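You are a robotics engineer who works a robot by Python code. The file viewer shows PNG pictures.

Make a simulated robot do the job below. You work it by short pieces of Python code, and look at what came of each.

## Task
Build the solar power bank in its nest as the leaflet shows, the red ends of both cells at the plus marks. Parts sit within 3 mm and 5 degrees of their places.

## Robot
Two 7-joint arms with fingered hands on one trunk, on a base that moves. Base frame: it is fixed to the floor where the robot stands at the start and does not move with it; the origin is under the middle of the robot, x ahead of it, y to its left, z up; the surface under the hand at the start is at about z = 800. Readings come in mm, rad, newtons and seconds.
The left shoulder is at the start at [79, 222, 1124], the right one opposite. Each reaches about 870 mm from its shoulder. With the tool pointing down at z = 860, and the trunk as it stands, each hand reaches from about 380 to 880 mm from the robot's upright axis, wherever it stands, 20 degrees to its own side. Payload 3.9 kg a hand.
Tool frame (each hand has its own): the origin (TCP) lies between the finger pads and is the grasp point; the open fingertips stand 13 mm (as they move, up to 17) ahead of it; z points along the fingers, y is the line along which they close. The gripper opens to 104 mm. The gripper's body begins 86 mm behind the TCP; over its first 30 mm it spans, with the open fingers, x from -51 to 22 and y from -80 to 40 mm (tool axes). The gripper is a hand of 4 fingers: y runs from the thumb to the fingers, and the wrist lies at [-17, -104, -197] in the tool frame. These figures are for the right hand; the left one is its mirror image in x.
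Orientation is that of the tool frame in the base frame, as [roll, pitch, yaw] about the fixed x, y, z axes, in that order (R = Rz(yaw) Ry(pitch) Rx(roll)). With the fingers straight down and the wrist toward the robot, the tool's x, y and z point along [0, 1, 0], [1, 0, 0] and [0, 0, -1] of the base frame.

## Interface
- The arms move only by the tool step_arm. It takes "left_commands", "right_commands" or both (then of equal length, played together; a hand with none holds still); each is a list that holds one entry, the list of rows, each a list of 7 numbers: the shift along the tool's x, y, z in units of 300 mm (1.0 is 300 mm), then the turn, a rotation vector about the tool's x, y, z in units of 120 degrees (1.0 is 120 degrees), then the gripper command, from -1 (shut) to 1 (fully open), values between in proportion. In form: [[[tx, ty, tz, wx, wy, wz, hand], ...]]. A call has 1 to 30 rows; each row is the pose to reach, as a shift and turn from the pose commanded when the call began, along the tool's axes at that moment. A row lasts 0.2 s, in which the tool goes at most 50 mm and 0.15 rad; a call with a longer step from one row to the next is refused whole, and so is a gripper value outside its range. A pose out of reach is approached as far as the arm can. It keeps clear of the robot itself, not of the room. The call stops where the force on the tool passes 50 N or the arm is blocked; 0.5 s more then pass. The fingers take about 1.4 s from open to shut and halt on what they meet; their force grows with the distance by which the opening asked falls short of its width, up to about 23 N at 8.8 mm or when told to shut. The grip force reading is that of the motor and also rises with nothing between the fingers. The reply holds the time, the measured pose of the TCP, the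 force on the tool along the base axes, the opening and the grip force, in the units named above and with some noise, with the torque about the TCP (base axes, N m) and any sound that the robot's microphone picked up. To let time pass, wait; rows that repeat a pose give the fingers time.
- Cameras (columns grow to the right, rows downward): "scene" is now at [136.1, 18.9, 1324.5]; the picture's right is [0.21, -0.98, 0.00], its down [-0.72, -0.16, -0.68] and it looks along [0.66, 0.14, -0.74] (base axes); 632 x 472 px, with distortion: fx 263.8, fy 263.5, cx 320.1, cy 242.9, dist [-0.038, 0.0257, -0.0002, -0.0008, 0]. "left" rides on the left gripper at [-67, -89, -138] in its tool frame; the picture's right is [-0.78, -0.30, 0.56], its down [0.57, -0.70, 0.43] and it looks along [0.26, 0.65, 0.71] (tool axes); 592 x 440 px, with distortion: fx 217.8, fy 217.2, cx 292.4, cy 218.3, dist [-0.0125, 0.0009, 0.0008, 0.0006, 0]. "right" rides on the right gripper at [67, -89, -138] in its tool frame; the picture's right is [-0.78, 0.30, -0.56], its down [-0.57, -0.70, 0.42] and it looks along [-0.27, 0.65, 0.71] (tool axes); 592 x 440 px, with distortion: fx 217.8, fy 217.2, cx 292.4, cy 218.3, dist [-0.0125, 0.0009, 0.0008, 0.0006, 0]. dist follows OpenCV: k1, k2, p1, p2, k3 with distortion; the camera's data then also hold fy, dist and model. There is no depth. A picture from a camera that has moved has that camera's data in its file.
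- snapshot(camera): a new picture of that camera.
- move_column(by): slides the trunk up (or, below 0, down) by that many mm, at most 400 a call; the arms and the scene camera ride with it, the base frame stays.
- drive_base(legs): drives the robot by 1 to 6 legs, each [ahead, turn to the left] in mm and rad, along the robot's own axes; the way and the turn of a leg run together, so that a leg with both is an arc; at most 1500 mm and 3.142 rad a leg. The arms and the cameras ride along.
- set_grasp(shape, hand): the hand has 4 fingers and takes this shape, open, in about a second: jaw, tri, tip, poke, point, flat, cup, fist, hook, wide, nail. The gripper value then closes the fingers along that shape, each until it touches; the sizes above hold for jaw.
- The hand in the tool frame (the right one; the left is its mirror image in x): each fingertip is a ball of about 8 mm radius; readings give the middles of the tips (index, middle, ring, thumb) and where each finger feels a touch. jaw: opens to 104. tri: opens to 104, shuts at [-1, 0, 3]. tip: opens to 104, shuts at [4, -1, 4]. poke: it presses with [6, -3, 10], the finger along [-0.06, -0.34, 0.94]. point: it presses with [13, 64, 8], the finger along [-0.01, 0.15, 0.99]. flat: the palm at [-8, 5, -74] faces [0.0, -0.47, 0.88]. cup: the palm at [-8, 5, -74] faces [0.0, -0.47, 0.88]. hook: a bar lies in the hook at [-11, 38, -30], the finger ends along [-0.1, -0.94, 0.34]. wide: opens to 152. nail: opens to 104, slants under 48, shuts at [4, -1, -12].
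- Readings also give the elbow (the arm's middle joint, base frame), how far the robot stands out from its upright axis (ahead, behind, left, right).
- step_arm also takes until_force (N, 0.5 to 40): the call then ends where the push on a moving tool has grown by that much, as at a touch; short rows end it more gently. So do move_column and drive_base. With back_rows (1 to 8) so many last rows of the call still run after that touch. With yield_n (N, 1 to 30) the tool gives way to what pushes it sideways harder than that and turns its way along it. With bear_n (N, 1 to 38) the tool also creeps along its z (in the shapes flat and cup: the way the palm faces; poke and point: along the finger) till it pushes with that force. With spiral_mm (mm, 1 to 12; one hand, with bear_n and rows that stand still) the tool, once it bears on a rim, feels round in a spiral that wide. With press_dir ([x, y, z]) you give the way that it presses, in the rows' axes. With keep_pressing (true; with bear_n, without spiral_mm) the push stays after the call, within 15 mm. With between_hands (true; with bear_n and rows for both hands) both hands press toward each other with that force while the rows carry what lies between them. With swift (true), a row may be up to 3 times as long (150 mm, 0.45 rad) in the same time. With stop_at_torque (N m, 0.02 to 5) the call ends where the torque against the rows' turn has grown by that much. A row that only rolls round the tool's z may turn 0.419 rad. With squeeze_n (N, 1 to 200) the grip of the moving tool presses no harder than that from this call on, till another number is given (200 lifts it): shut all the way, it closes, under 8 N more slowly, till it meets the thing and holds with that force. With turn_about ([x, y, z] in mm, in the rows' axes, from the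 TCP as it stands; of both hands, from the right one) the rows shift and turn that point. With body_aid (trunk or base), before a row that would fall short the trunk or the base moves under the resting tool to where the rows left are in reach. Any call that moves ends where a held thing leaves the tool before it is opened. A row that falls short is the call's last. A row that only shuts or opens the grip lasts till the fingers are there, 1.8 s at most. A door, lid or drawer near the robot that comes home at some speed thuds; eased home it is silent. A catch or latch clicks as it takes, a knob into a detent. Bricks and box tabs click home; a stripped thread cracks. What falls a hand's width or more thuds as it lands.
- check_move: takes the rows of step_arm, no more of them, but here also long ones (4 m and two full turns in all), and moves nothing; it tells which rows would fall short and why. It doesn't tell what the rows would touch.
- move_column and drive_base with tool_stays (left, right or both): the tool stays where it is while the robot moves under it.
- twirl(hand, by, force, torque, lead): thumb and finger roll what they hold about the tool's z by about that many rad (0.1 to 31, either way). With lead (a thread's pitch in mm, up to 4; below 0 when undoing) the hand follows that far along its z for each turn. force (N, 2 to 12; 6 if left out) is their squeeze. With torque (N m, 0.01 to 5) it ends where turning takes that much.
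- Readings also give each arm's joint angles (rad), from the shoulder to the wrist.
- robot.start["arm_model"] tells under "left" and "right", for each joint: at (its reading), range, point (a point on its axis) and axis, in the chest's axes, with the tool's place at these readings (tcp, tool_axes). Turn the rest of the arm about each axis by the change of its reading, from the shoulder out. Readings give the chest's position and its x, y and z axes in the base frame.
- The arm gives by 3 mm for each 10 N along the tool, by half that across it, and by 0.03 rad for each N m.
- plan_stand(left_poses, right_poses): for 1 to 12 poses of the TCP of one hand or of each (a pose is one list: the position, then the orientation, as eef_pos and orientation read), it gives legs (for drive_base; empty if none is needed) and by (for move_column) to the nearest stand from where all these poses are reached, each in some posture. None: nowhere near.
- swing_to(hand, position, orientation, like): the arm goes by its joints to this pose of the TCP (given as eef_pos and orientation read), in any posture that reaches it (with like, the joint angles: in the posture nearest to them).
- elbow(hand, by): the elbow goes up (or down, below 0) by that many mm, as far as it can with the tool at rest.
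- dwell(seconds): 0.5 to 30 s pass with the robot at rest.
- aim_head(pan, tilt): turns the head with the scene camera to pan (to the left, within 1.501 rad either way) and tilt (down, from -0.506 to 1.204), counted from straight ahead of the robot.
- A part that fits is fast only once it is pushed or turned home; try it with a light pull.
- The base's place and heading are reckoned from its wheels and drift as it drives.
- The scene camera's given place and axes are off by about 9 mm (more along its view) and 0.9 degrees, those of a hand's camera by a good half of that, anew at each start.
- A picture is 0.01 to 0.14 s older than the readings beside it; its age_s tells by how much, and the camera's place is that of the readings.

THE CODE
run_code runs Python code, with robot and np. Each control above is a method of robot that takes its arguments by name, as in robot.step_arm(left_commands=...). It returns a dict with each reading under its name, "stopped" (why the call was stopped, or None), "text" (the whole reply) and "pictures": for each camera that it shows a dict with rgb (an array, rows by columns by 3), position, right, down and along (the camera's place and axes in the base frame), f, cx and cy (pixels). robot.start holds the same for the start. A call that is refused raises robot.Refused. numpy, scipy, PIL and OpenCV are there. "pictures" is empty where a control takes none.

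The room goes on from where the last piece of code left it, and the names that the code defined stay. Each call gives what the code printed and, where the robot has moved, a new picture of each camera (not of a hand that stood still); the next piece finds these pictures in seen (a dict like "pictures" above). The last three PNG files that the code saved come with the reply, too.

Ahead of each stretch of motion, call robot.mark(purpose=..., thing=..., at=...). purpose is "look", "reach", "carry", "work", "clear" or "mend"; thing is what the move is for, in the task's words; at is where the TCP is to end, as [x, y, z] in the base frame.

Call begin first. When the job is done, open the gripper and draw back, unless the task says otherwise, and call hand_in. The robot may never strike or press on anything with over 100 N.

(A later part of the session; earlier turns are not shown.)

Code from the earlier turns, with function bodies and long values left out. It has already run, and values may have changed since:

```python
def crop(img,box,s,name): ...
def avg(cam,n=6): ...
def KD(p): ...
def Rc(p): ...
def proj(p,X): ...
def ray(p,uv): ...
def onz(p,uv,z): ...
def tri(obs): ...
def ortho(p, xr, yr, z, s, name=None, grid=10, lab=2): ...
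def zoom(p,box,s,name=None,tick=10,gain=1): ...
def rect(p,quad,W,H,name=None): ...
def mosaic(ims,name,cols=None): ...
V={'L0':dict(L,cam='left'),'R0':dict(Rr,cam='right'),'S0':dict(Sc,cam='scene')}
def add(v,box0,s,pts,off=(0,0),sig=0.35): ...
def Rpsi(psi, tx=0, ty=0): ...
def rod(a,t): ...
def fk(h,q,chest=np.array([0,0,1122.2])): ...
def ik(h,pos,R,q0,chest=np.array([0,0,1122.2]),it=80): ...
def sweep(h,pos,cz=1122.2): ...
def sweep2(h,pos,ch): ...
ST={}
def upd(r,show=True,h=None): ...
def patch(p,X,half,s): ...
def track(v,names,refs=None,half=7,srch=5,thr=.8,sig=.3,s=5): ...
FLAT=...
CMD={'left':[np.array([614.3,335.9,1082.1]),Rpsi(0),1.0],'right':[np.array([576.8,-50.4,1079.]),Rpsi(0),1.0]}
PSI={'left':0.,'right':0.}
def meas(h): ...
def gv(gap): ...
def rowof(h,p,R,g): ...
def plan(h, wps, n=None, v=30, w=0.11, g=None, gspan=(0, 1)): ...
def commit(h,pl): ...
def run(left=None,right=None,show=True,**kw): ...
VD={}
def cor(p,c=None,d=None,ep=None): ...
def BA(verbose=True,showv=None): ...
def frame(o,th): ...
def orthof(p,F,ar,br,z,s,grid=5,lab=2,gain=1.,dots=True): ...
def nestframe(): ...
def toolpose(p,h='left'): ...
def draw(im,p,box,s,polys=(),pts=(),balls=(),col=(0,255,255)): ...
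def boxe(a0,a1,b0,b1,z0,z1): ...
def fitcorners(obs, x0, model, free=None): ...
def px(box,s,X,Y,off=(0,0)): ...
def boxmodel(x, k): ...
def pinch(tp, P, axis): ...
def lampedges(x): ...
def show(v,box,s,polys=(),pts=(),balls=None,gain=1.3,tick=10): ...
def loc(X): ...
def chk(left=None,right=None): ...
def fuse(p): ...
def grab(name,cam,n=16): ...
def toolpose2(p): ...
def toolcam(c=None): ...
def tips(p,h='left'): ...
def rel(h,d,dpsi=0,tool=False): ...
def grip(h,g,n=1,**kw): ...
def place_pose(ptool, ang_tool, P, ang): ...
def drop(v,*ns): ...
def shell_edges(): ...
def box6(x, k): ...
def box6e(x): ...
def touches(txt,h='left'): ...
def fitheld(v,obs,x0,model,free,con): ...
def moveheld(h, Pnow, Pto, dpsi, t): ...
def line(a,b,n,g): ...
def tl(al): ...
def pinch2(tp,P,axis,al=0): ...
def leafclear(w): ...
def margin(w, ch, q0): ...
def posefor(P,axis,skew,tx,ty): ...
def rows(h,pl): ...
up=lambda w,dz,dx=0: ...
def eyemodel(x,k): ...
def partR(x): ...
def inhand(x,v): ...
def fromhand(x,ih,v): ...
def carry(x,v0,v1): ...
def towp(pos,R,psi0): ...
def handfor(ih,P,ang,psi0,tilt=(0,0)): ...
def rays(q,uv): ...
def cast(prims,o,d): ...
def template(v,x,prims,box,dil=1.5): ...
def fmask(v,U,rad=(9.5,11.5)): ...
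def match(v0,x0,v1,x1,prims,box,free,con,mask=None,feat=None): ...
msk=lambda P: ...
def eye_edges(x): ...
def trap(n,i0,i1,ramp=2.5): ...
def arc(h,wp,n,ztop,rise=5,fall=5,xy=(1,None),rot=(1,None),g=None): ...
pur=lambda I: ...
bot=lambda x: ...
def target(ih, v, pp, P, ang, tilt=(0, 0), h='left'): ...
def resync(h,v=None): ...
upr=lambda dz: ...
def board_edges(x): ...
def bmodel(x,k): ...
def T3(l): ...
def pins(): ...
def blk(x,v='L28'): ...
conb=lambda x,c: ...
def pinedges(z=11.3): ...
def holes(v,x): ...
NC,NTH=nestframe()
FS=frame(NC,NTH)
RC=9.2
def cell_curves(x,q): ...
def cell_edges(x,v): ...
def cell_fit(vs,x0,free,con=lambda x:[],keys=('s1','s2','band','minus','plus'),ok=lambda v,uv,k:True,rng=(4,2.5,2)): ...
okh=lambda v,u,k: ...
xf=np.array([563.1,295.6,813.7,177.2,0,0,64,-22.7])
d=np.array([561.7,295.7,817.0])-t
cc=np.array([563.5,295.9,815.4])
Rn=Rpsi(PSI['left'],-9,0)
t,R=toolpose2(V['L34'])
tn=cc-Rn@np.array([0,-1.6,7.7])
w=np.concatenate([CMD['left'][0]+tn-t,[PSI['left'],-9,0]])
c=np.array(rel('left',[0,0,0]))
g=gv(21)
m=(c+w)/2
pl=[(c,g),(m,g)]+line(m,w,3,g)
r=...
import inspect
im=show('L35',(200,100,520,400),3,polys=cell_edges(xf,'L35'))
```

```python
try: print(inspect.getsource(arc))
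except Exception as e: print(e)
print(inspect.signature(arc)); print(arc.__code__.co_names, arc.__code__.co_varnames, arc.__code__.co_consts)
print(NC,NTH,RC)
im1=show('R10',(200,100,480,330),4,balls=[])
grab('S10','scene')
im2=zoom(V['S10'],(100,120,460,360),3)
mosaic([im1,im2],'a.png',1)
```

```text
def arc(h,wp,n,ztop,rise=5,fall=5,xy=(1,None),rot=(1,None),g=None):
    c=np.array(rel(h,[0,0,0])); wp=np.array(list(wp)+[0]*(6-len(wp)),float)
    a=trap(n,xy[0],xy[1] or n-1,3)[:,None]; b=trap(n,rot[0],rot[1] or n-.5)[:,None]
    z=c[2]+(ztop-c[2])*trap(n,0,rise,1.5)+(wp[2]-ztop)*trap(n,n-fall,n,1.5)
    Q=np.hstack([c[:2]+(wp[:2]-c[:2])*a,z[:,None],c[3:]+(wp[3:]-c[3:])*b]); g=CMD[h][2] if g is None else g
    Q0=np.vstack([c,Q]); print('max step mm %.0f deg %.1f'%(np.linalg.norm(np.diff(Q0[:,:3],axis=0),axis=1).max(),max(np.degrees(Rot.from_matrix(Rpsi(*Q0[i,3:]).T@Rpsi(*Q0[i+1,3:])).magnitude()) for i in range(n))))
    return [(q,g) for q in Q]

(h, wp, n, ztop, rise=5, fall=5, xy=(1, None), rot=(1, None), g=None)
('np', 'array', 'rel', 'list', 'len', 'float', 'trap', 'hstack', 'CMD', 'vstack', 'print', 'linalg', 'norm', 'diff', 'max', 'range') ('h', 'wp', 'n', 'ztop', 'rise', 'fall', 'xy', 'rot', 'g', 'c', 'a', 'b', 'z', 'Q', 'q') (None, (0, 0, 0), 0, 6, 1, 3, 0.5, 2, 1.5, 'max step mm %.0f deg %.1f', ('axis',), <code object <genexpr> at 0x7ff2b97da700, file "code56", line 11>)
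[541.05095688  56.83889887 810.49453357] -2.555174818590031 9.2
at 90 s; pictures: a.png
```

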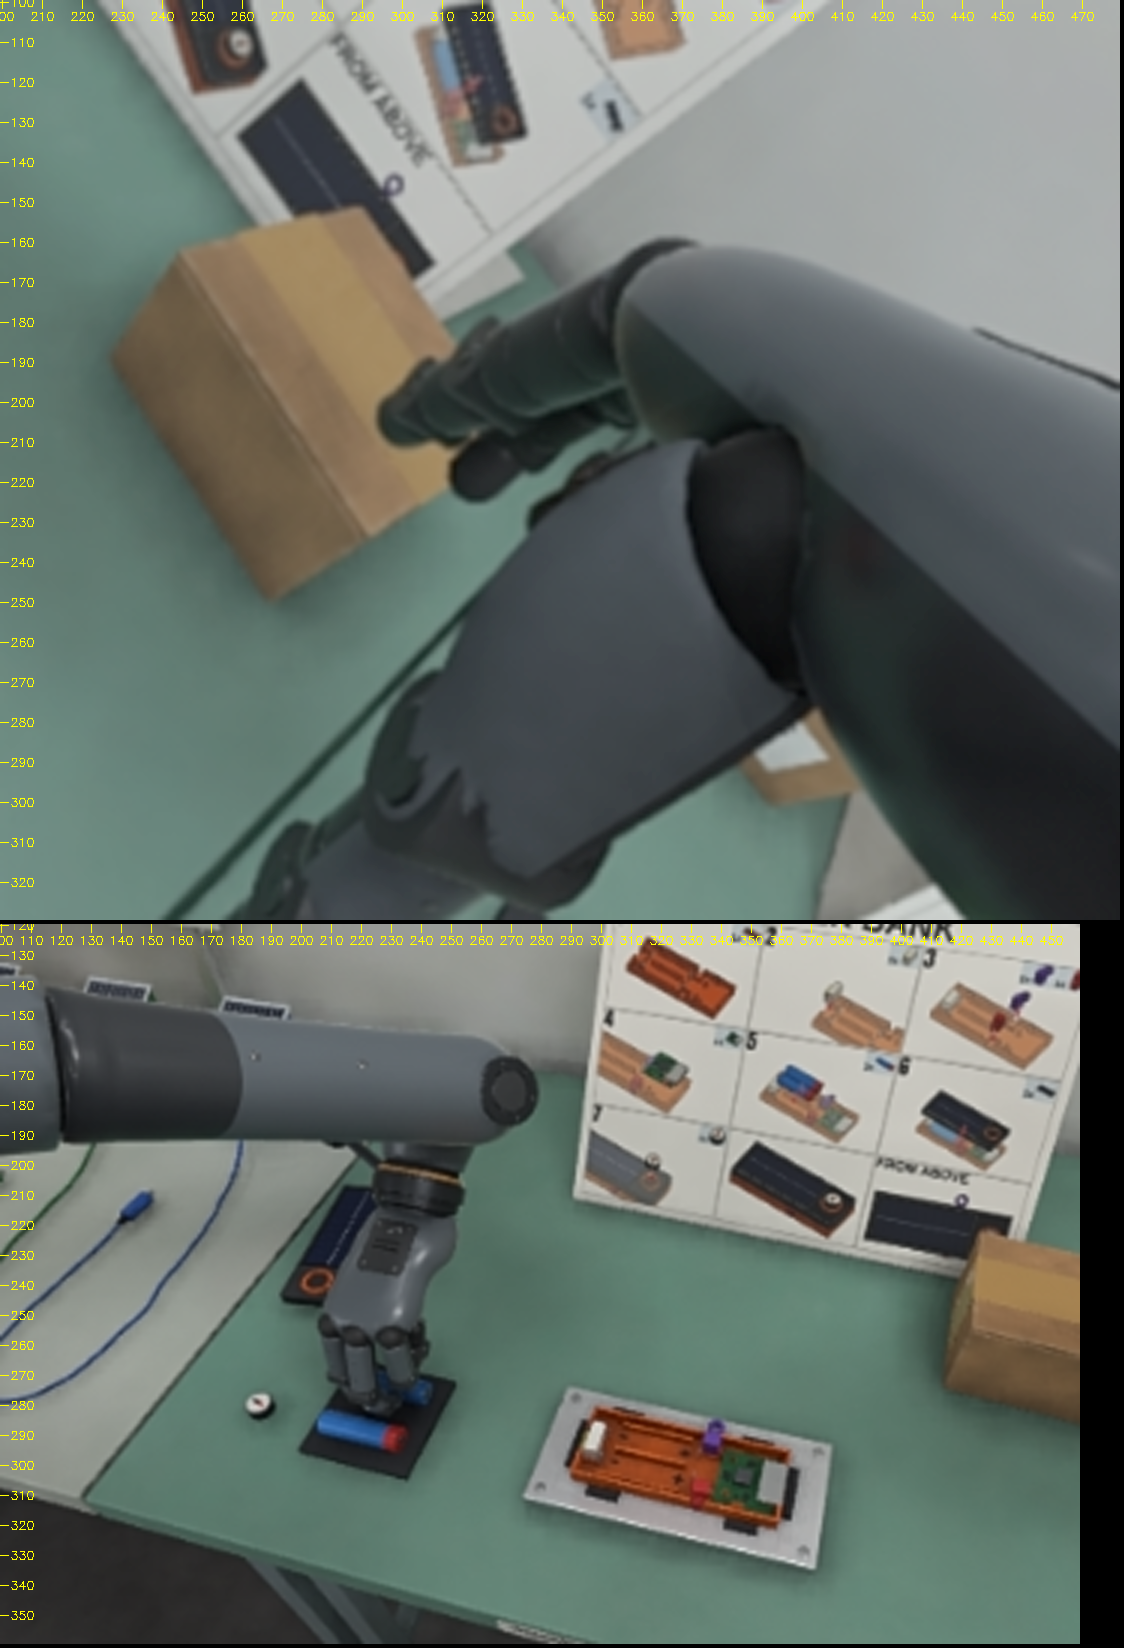

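```python
robot.mark(purpose='carry',thing='first cell',at=list(FS((11.3,23.9,30))))
c=np.array(rel('left',[0,0,0]))
pl=[(up(c,dz),-1) for dz in (2,6,12,19,25)]
r=run(pl,squeeze_n=10)
print(r['left_fingertips'], [ (k,v) for k,v in r.items() if 'touch' in k])
grab('L36','left')
x1=carry(xf,'L35','L36')
mosaic([show('L36',(240,200,360,310),8,polys=cell_edges(x1,'L36')),show('L35',(240,200,360,310),8,polys=cell_edges(xf,'L35'))],'a.png',2)
```

```text
left t 91.9 pos [562.3, 296.0, 848.1] psi 177.3 z [-0.158  0.007 -0.987] F [-0.1, 0.7, -0.4] T [-0.01, 0.01, 0.01] gap 12.6 gf 10.5 stop None
   | left_touch: [[-7.9, 8.1, 5.2], [11.0, 7.7, 4.9], -, [0.3, -8.7, 4.6]] | left joints allow a turn about the tool's z of: [0.698, -5.061]
   meas-cmd left [ 0.   0.3 -0.8] [0.   0.09 0.11] tips [-8.3, 12.7, 3.0] [-0.4, -14.8, 3.5] q [1.47, 1.148, -1.679, 1.628, 2.206, -1.831, -2.494]
[[-8.3, 12.7, 3.0], [10.7, 13.2, 4.3], [29.6, -4.4, -64.0], [-0.4, -14.8, 3.5]] [('left_touch', [[-7.9, 8.1, 5.2], [11.0, 7.7, 4.9], None, [0.3, -8.7, 4.6]])]
at 92 s; pictures: scene, left, a.png
```

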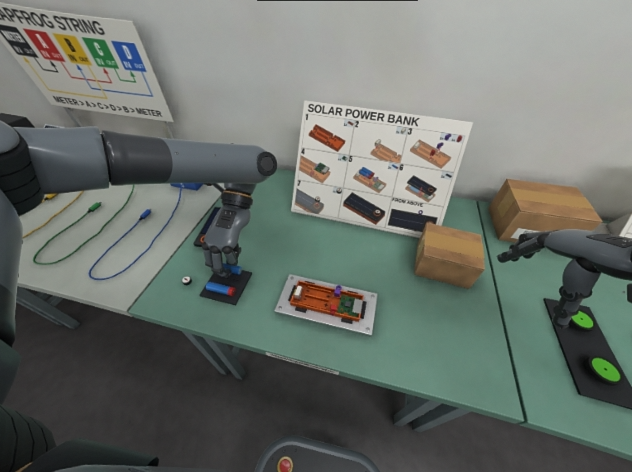

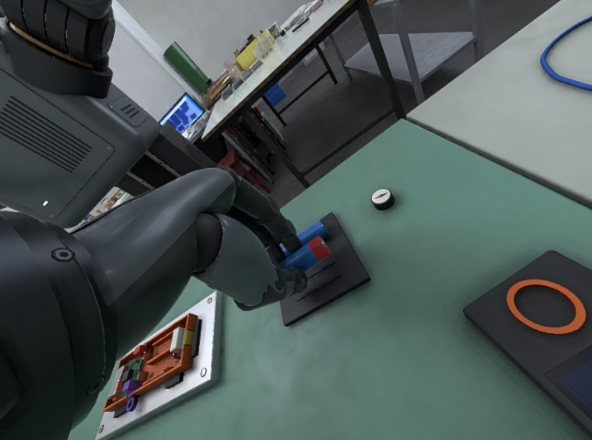

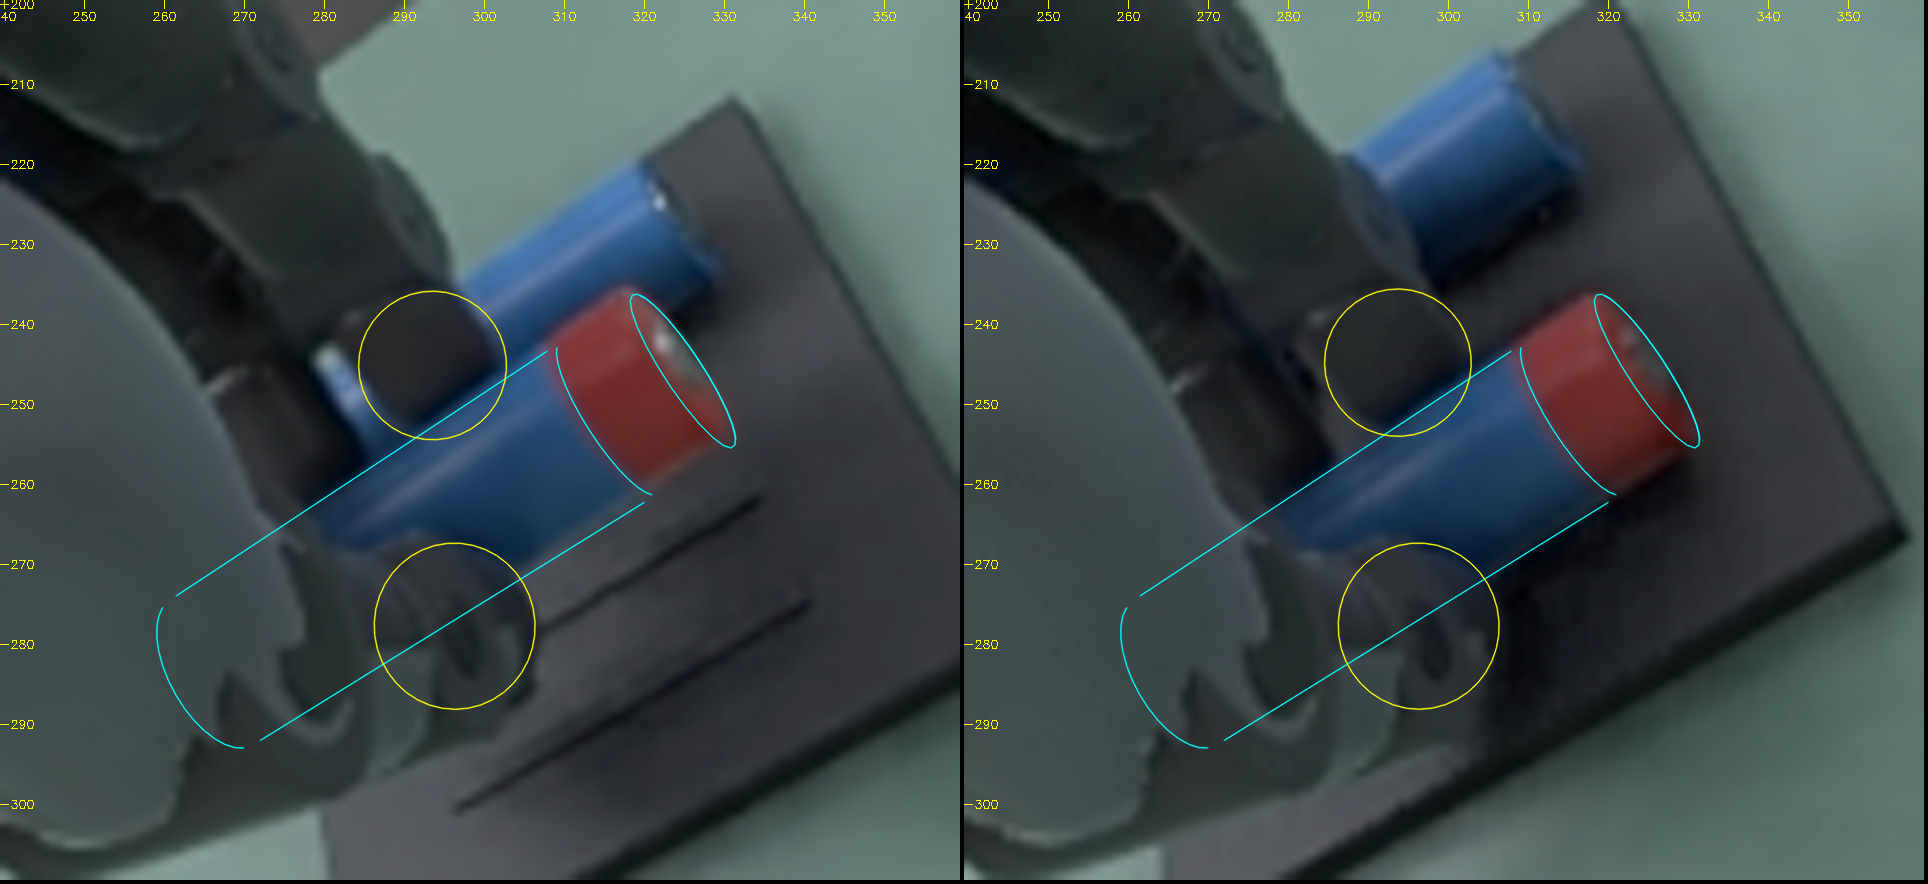

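```python
t,R=toolpose2(V['L36'])
def con36(z):
    p=R.T@(z[:3]-t); ax=R.T@partR(z)[:,1]
    return [(p[1]+0.3)/.4,(ax[1]+0.015)/.015,ax[2]/.03]
okf=lambda v,uv,k: (k in('band','plus')) or (uv[0]>303)
x36=cell_fit(['L36'],x1,[0,1,2,3,4],con36,keys=('s1','s2','band','plus'),ok=okf)
ihc=inhand(x36,'L36'); print(np.round(ihc[0],2),np.round(ihc[1],3))
x35=cell_fit(['L35'],xf,[0,1,3],keys=('s1','s2','band','plus'),ok=okf); print(np.round(inhand(x35,'L35')[0],2))
wh=np.array(list(FS((11.3,23.9,33))-Rpsi(-2.6,-7,0)@ihc[0])+[-2.6,-7,0]); print(wh)
pl=arc('left',wh,27,864,rise=4,fall=6,xy=(1,25),rot=(0,26))
chk(pl)
mosaic([show('L36',(270,220,350,290),10,polys=cell_edges(x36,'L36'))],'a.png',2)
```

```text
cell [561.6  295.46 840.04 177.9   -0.54   0.01  64.   -22.7 ] L36.s1:8/-0.0 L36.band:15/-0.0 L36.plus:10/0.1
[ 0.34 -0.27  8.1 ] [[ 0.01   1.     0.009]
 [ 0.988 -0.011  0.157]
 [ 0.157  0.007 -0.988]]
cell [561.52 295.23 813.7  176.76   0.     0.    64.   -22.7 ] L35.s1:6/0.0 L35.s2:2/-0.4 L35.band:15/-0.1 L35.plus:10/0.2
[0.98 0.83 9.7 ]
[552.6704673   79.90185628 851.56232812  -2.6         -7.           0.        ]
max step mm 10 deg 7.6
['every row is in reach']
at 92 s; pictures: scene, a.png
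```

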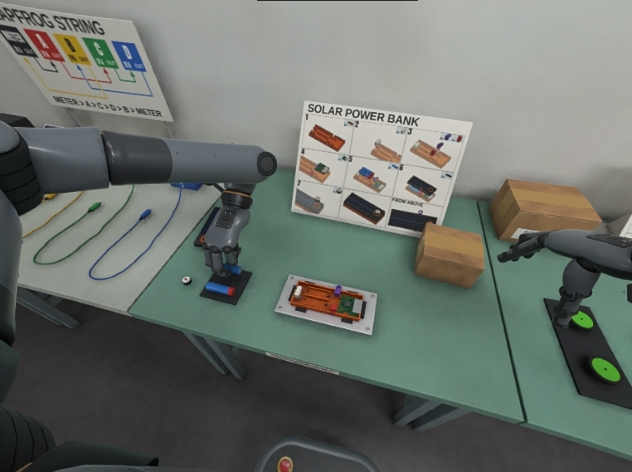

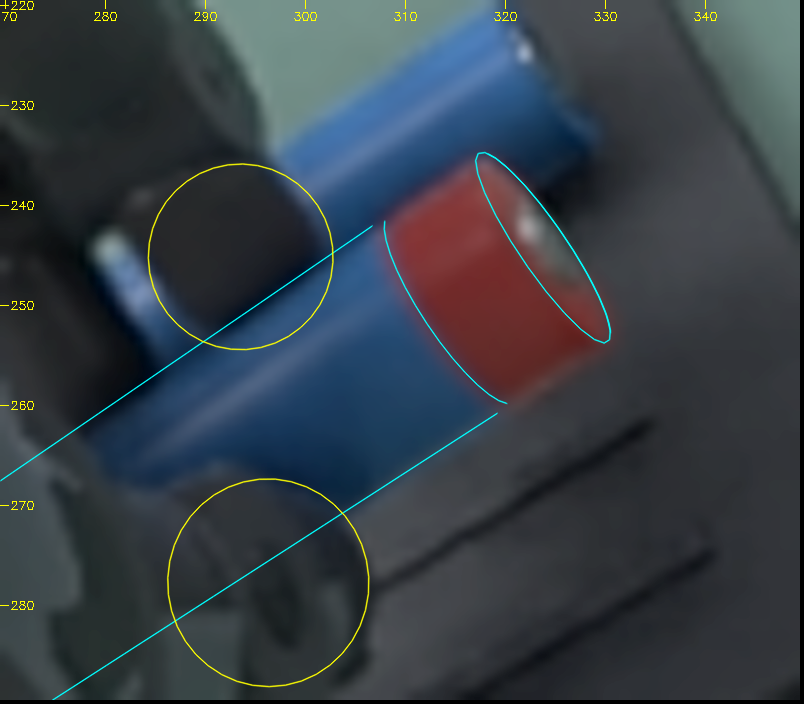

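```python
r=run(pl)
grab('L37','left')
track('L37',FLAT,refs=['L6','L7','L9'])
BA(False); NC,NTH=nestframe(); FS=frame(NC,NTH); print(NC,NTH,np.round(VD['L37'],3))
x37=carry(x36,'L36','L37'); print(np.round(loc(x37[:3]),2),x37[3:6])
mosaic([show('L37',(230,170,400,330),7,polys=cell_edges(x37,'L37')+shell_edges())],'a.png',1)
```

```text
left t 98.0 pos [554.7, 80.0, 850.1] psi -2.6 z [ 0.126 -0.004 -0.992] F [-0.6, 0.0, -0.4] T [0.0, 0.01, 0.01] gap 12.7 gf 10.4 stop None
   | left_touch: [[-8.6, 6.5, 5.3], [10.6, 6.2, 4.8], -, [-0.7, -9.8, 5.1]] | left joints allow a turn about the tool's z of: [6.283, -1.222]
   meas-cmd left [ 2.   0.1 -1.5] [ 0.1  -0.26 -0.02] tips [-8.3, 12.7, 3.0] [0.0, -16.0, 3.2] q [1.881, 1.042, -2.34, 2.499, 0.307, -1.131, 2.286]
L37 pNL 0.99 (-0.7 0.5); pFR 0.99 (-0.4 0.2); sFR 0.96 (-0.5 0.1); plusF 0.90 (-0.4 0.2); plusN 0.89 (-0.6 0.3); minN 0.86 (-0.4 0.7)
[541.02412562  56.85873425 810.53493529] -2.5347330980532345 [ 0.512 -0.155 -0.258 -0.    -0.    -0.   ]
[14.43 23.5  31.47] [-2.09252073 -0.42604032  1.76965656]
at 98 s; pictures: scene, left, a.png
```

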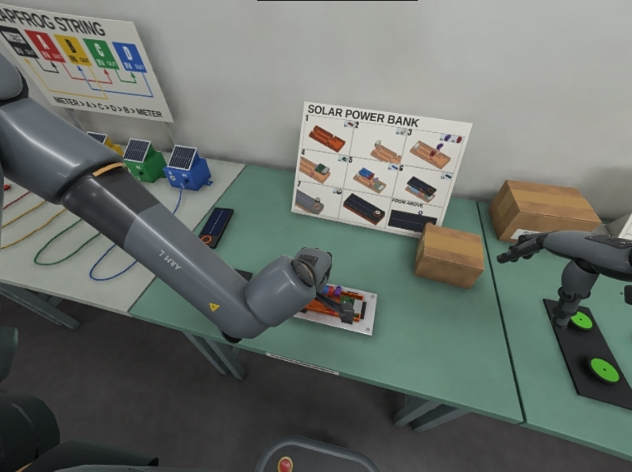

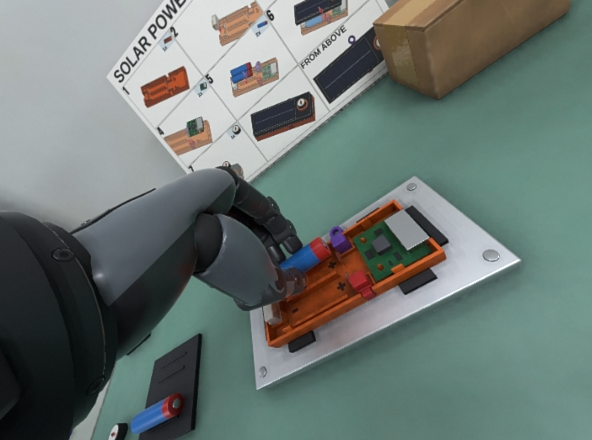

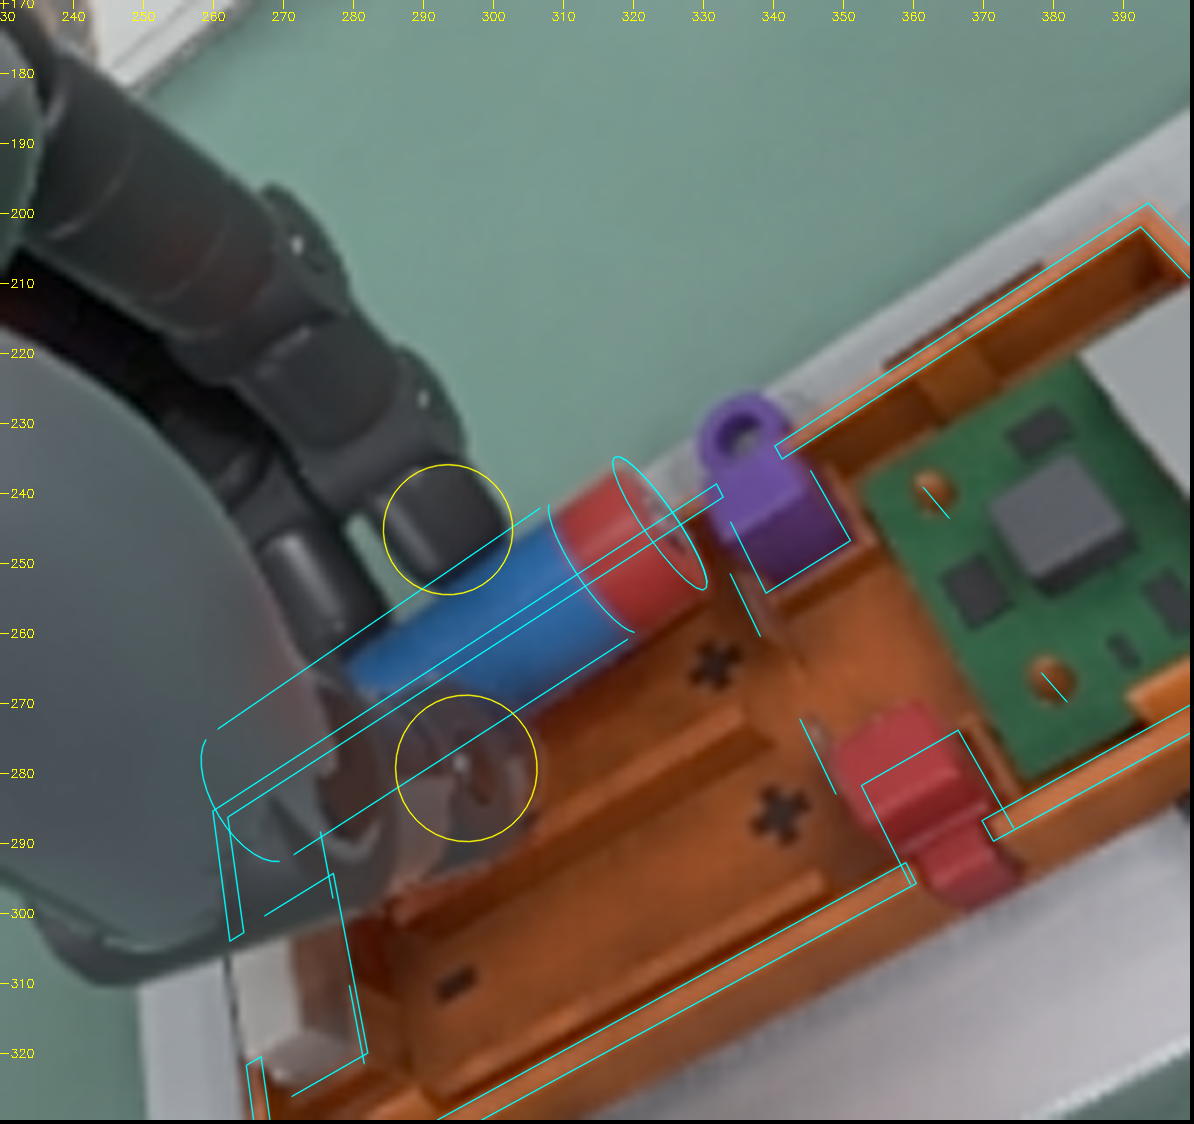

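```python
t,R=toolpose2(V['L37']); print(t, CMD['left'][0], towp(t,R,0))
def mkcon(v,y0,a1=0.,sy=.4,sa=.015,sz=.03):
    t,R=toolpose2(V[v])
    def con(z):
        p=R.T@(z[:3]-t); ax=R.T@partR(z)[:,1]
        return [(p[1]-y0)/sy,(ax[1]-a1)/sa,ax[2]/sz]
    return con
okf=lambda v,uv,k: (k in('band','plus')) or (uv[0]>303) or (k=='s1' and 284<uv[0]<290)
x37b=cell_fit(['L37'],x37+[-1.2,0,0,0,0,0,0,0],[0,1,2,3,4],mkcon('L37',-1.7,-.015),keys=('s1','s2','band'),ok=okf)
print(np.round(loc(x37b[:3]),2),np.round(inhand(x37b,'L37')[0],2))
def rgrab(name):
    p=grab(name,'right')
    for k in('position','right','down','along'): p[k]=V['R3'][k]
    VD[name]=VD['R3'].copy()
    return p
print({k:type(v) for k,v in V['R10'].items()})
print(V['R10']['position'],V['R3']['position'],VD.get('R10'),VD.get('R3'))
rgrab('R11')
u=proj(cor(V['R11']),x37b[:3]); print(u)
b=(int(u[0]-45),int(u[1]-40),int(u[0]+45),int(u[1]+40))
mosaic([show('L37',(270,220,350,300),10,polys=cell_edges(x37b,'L37')),show('R11',b,10,polys=cell_edges(x37b,'R11')+shell_edges())],'a.png',2)
```

```text
[555.7090611   79.37934786 850.07119588] [552.6704673   79.90185628 851.56232812] [555.7090611   79.37934786 850.07119588  -2.66317526  -7.27784393   0.06278785]
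cell [555.19  79.25 841.48  -1.72  -0.08   1.77  64.   -22.7 ] L37.s1:9/0.2 L37.s2:2/0.5 L37.band:11/0.0
[13.16 22.99 30.95] [-0.16 -1.6   8.45]
{'position': <class 'numpy.ndarray'>, 'right': <class 'numpy.ndarray'>, 'down': <class 'numpy.ndarray'>, 'along': <class 'numpy.ndarray'>, 'f': <class 'float'>, 'cx': <class 'float'>, 'cy': <class 'float'>, 'fy': <class 'float'>, 'dist': <class 'numpy.ndarray'>, 'model': <class 'str'>, 'age_s': <class 'float'>, 'rgb': <class 'numpy.ndarray'>, 'cam': <class 'str'>, 'name': <class 'str'>, 'st': <class 'dict'>, 'fused': <class 'bool'>}
[ 438.15624146 -237.60532359 1118.07895961] [ 438.99676729 -237.10661105 1117.89000058] None [-0.10301179  0.17404058  0.06711929  0.00035882  0.00025627  0.00007127]
[65.3632057  70.99760026]
at 98 s; pictures: a.png
```

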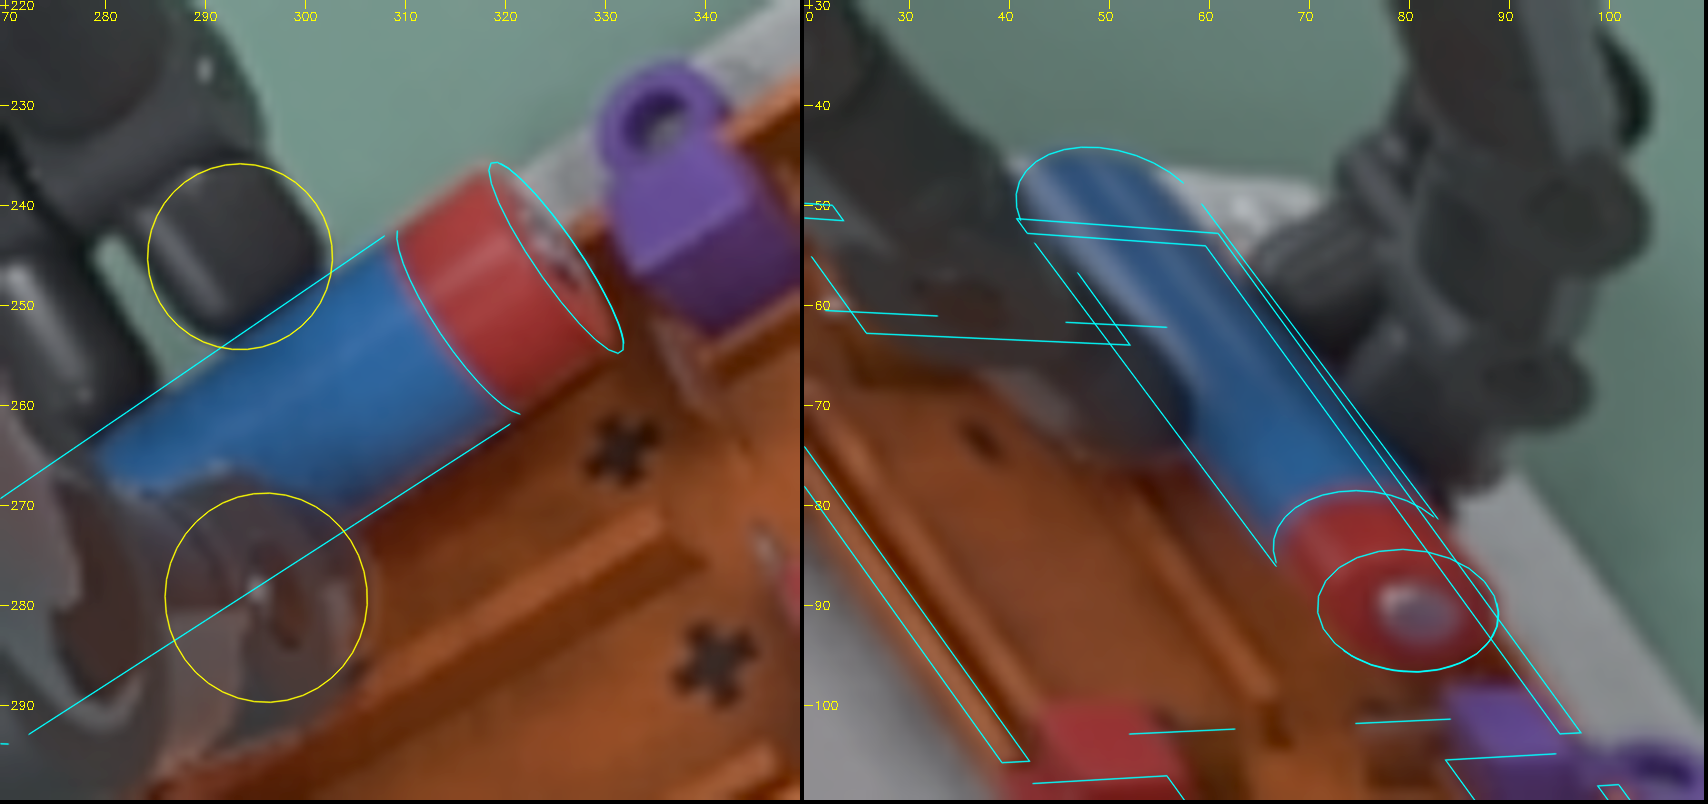

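```python
am=robot.start['arm_model']['left']
print([ (j['range']) for j in am['joints']] if isinstance(am,dict) and 'joints' in am else am)
print({k:ST[k] for k in ST if k.startswith('left') or k.startswith('chest') or k.startswith('trunk')})
okf2=lambda v,uv,k: ((k=='band') or (k in('s1','s2') and (uv[0]>303 or (k=='s1' and 284<uv[0]<290)))) if v[0]=='L' else (k in('band',) or (k=='minus' and uv[0]>46) or (k in('s1','s2') and (uv[1]>77 or (uv[0]>57 and uv[1]<55))))
x37c=cell_fit(['L37','R11'],x37b,[0,1,2,3,4,6],mkcon('L37',-1.7,-.015),keys=('s1','s2','band','minus'),ok=okf2)
print(np.round(loc(x37c[:3]),2),np.round(inhand(x37c,'L37')[0],2))
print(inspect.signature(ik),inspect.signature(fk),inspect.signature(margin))
```

```text
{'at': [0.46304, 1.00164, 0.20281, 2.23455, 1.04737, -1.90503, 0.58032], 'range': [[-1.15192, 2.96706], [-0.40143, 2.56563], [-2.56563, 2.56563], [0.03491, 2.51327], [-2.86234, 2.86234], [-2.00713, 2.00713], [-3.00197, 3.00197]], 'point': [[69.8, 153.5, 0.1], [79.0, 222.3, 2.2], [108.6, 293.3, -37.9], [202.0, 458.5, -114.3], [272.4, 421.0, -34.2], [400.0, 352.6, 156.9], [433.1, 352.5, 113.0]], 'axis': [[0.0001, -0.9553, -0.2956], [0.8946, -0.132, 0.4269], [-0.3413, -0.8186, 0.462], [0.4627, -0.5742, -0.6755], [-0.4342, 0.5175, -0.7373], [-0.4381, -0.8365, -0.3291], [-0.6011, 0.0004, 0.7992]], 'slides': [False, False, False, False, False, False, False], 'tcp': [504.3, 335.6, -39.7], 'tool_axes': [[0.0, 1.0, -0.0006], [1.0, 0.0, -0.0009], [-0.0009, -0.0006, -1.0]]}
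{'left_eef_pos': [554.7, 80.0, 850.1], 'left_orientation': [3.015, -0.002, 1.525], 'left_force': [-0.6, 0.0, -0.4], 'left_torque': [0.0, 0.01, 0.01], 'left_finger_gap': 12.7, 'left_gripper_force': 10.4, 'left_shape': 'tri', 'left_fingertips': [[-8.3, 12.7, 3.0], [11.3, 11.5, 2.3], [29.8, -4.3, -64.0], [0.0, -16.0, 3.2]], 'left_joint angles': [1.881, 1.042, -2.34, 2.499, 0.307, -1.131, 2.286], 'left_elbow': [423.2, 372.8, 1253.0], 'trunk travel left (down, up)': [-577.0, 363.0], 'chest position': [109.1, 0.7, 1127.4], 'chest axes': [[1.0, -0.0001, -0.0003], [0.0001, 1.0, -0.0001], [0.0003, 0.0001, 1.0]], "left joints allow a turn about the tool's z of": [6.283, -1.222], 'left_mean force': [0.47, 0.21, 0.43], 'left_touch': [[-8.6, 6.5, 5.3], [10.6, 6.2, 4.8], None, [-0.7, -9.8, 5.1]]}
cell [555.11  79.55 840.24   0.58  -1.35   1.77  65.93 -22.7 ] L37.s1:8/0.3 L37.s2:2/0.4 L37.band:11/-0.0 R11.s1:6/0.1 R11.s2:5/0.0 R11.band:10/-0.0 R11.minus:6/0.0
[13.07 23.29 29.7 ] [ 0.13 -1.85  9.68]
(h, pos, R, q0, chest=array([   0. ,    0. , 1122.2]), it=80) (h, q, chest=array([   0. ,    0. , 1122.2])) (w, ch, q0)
at 98 s; pictures: none, as the robot has not moved
```

```python
xe=(x37b+x37c)/2; xe[3]=-1.0; xe[4]=-0.4
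ihc=inhand(xe,'L37'); print(np.round(ihc[0],2))
psi=-2.6-1.4; tx=-5.5
Rn=Rpsi(psi,tx,0)
w=np.array(list(FS((11.3,23.8,26.0))-Rn@ihc[0]-np.array([1.0,-.6,-.5]))+[psi,tx,0]); print(w)
c=np.array(rel('left',[0,0,0]))
r=run(line(c,w,3,-1),until_force=2.5)
grab('L38','left'); rgrab('R12')
track('L38',FLAT,refs=['L6','L7','L9'])
BA(False); NC,NTH=nestframe(); FS=frame(NC,NTH); print(NC,NTH,np.round(VD['L38'],3))
x38=carry(xe,'L37','L38'); print(np.round(loc(x38[:3]),2),x38[3:6])
u=proj(cor(V['R12']),x38[:3]); b=(int(u[0]-45),int(u[1]-40),int(u[0]+45),int(u[1]+40))
mosaic([show('L38',(270,220,350,300),10,polys=cell_edges(x38,'L38')+shell_edges()),show('R12',b,10,polys=cell_edges(x38,'R12')+shell_edges())],'a.png',2)
```

```text
[-0.01 -1.72  9.07]
[553.20831958  80.69178407 846.22506466  -4.          -5.5          0.        ]
left t 99.1 pos [554.8, 81.4, 845.3] psi -3.4 z [ 0.099 -0.002 -0.995] F [0.0, 0.5, 0.3] T [0.03, 0.01, -0.01] gap 12.7 gf 10.4 stop None
   | left_touch: [[-8.3, 6.5, 4.3], [11.4, 5.4, 5.1], -, [-0.2, -9.5, 4.4]] | left joints allow a turn about the tool's z of: [6.283, -1.222]
   meas-cmd left [ 1.6  0.7 -0.9] [ 0.22 -0.22  0.57] tips [-8.3, 12.7, 3.0] [0.0, -16.0, 3.2] q [1.794, 1.094, -2.258, 2.498, 0.33, -1.131, 2.183]
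L38 pNL 0.99 (-0.2 0.1); pFR 0.99 (0.5 -0.1); sFR 0.95 (0.6 -0.1); plusN 0.89 (-0.0 0.1); minN 0.86 (0.0 0.4)
[541.0190097   56.86152425 810.53064942] -2.532263565533313 [ 0.105 -0.071 -0.294  0.     0.    -0.001]
[12.75 23.89 25.04] [-1.89633159 -0.19232935  3.34880198]
at 99 s; pictures: scene, left, a.png
```

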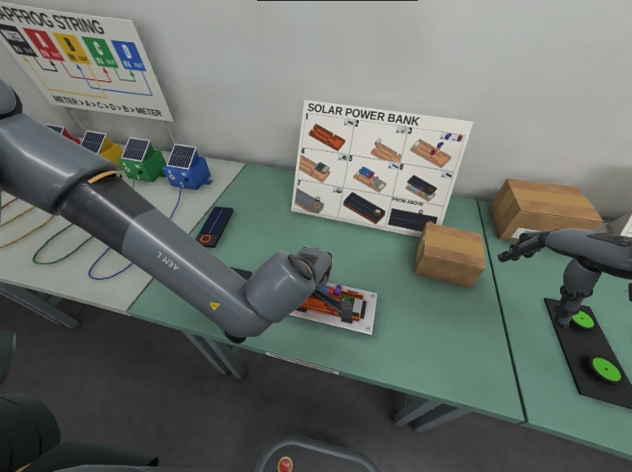

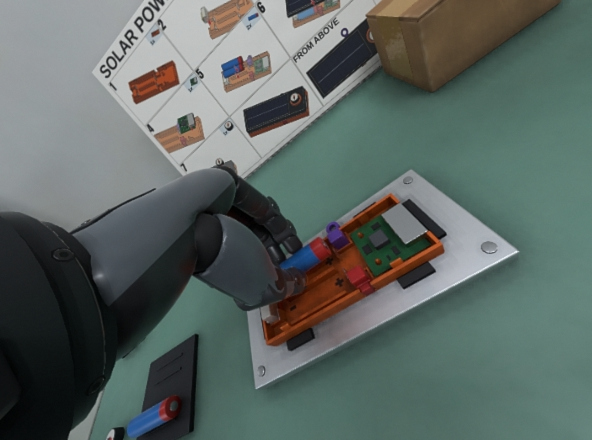

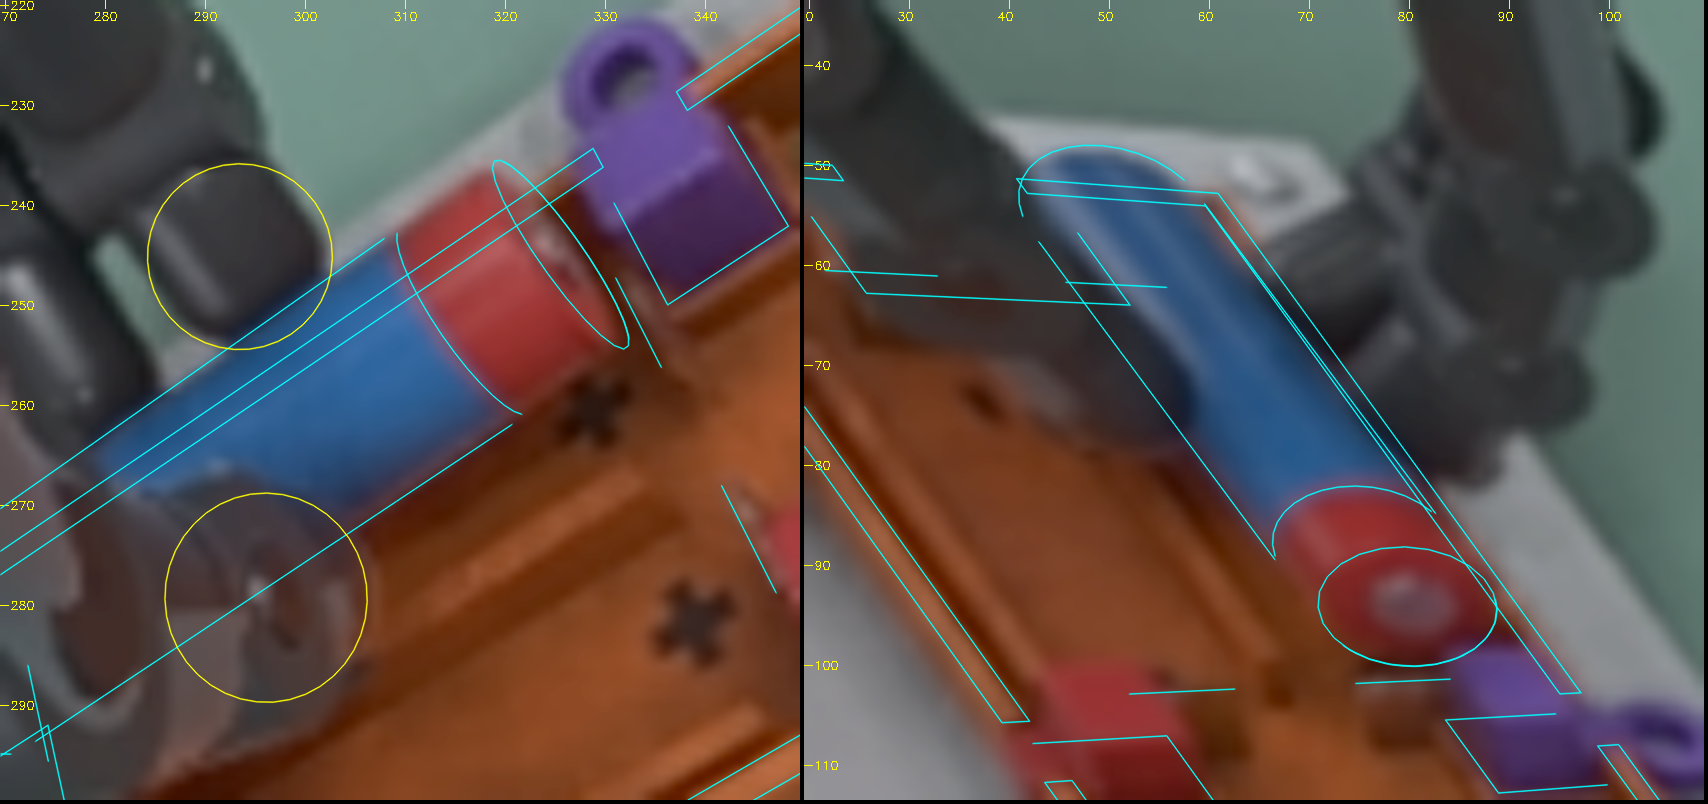

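```python
c=np.array(rel('left',[0,0,0]))
da=np.array([np.cos(np.radians(NTH)),np.sin(np.radians(NTH)),0,0,0,0]); db=np.array([-np.sin(np.radians(NTH)),np.cos(np.radians(NTH)),0,0,0,0]); dz=np.array([0,0,1.,0,0,0])
w1=c-1.5*da+np.array([0,0,0,-.5,0,0])
pl=[(c+(w1-c)*.7-.3*dz,-1),(w1-1*dz,-1)]+line(w1-1*dz,w1-11.5*dz,7,-1)
r=run(pl,until_force=2.5)
grab('L39','left'); rgrab('R13')
track('L39',FLAT,refs=['L6','L7','L9'])
BA(False); NC,NTH=nestframe(); FS=frame(NC,NTH); print(NC,NTH,np.round(VD['L39'],3))
x39=carry(xe,'L37','L39'); print(np.round(loc(x39[:3]),2),x39[3:6])
u=proj(cor(V['R13']),x39[:3]); b=(int(u[0]-45),int(u[1]-40),int(u[0]+45),int(u[1]+40))
mosaic([show('L39',(270,220,350,300),10,polys=cell_edges(x39,'L39')+shell_edges()),show('R13',b,10,polys=cell_edges(x39,'R13')+shell_edges())],'a.png',2)
```

```text
left t 101.3 pos [553.3, 80.5, 837.3] psi -4.1 z [ 0.1   -0.004 -0.995] F [0.4, 0.5, 0.0] T [0.02, -0.01, 0.01] gap 12.7 gf 9.9 stop stopped in row 8 (left hand): the force on the tool changed by as much as was asked; the commanded pose now lies on the row's line, as far along as the tool got
   | left_touch: [[-7.6, 6.7, 5.3], [11.1, 6.1, 5.3], -, [1.7, -9.8, 4.8]] | left joints allow a turn about the tool's z of: [6.283, -1.222] | stopped in row 8 (left hand): the force on the tool changed by as much as was asked; the commanded pose now lies on the row's line, as far along as the tool got
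   meas-cmd left [0. 0. 0.] [ 0.15 -0.28  0.39] tips [-8.3, 12.7, 3.0] [0.0, -16.0, 3.2] q [1.724, 1.108, -2.217, 2.491, 0.302, -1.148, 2.15]
L39 pNL 0.99 (-0.6 -0.3); pFR 0.99 (-0.6 0.2); sFR 0.95 (-0.5 0.2); plusN 0.88 (-0.8 0.4)
[541.0046987   56.86281673 810.47504206] -2.534062778272641 [ 0.364 -0.176  0.197  0.    -0.    -0.   ]
[10.99 24.11 18.47] [-2.46797148 -0.22187379  3.25542258]
at 101 s; pictures: scene, left, a.png
```

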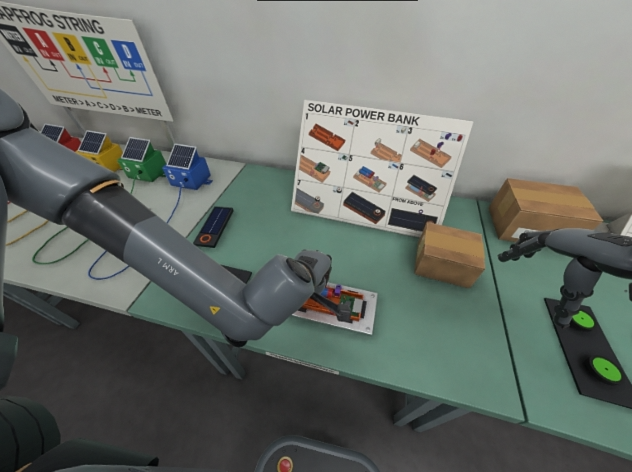

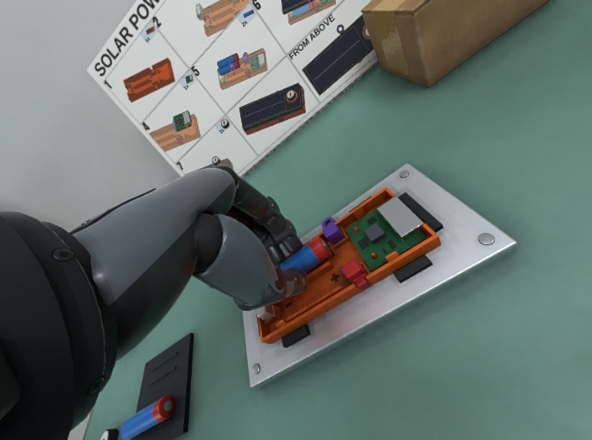

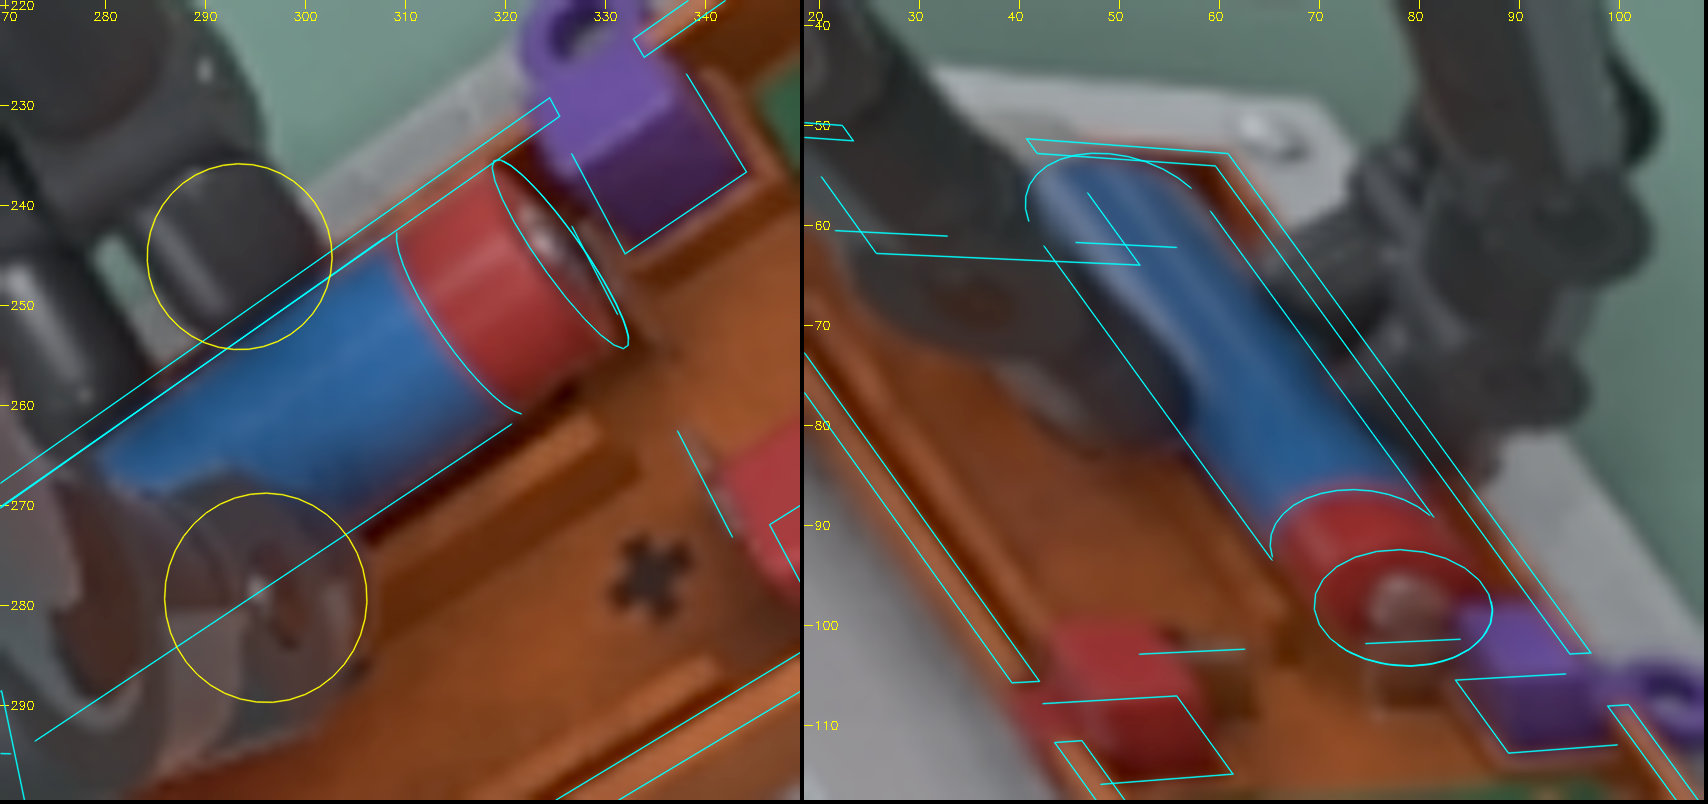

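```python
resync('left')
r=grip('left',gv(23),n=2)
grab('L40','left'); rgrab('R14')
track('L40',FLAT,refs=['L6','L7','L9'])
BA(False); NC,NTH=nestframe(); FS=frame(NC,NTH)
xs1=np.array(list(FS((11.3,24.0,12.8)))+[NTH,0,0,64,-22.7])
u=proj(cor(V['R14']),xs1[:3]); b=(int(u[0]-45),int(u[1]-40),int(u[0]+45),int(u[1]+40))
mosaic([show('L40',(270,220,350,300),10,polys=cell_edges(xs1,'L40')),show('R14',b,10,polys=cell_edges(xs1,'R14'))],'a.png',2)
```

```text
left t 102.9 pos [553.4, 80.4, 837.5] psi -4.1 z [ 0.1   -0.004 -0.995] F [-0.2, 0.1, 0.0] T [0.05, -0.02, -0.03] gap 23.0 gf 0.1 stop None
   | left_mean force: [-0.16, 0.04, -0.01] | right_mean force: [-0.22, 0.02, -0.15] | left joints allow a turn about the tool's z of: [6.283, -1.222]
   meas-cmd left [ 0.1 -0.1  0.2] [ 0.  0. -0.] tips [-8.2, 19.6, 4.1] [-0.6, -21.3, 3.3] q [1.724, 1.108, -2.217, 2.491, 0.302, -1.148, 2.15]
L40 pNL 0.99 (-0.6 -0.2); pFR 0.99 (-0.6 0.3); sFR 0.96 (-0.6 0.2); plusN 0.89 (-0.8 0.4)
at 103 s; pictures: scene, left, a.png
```

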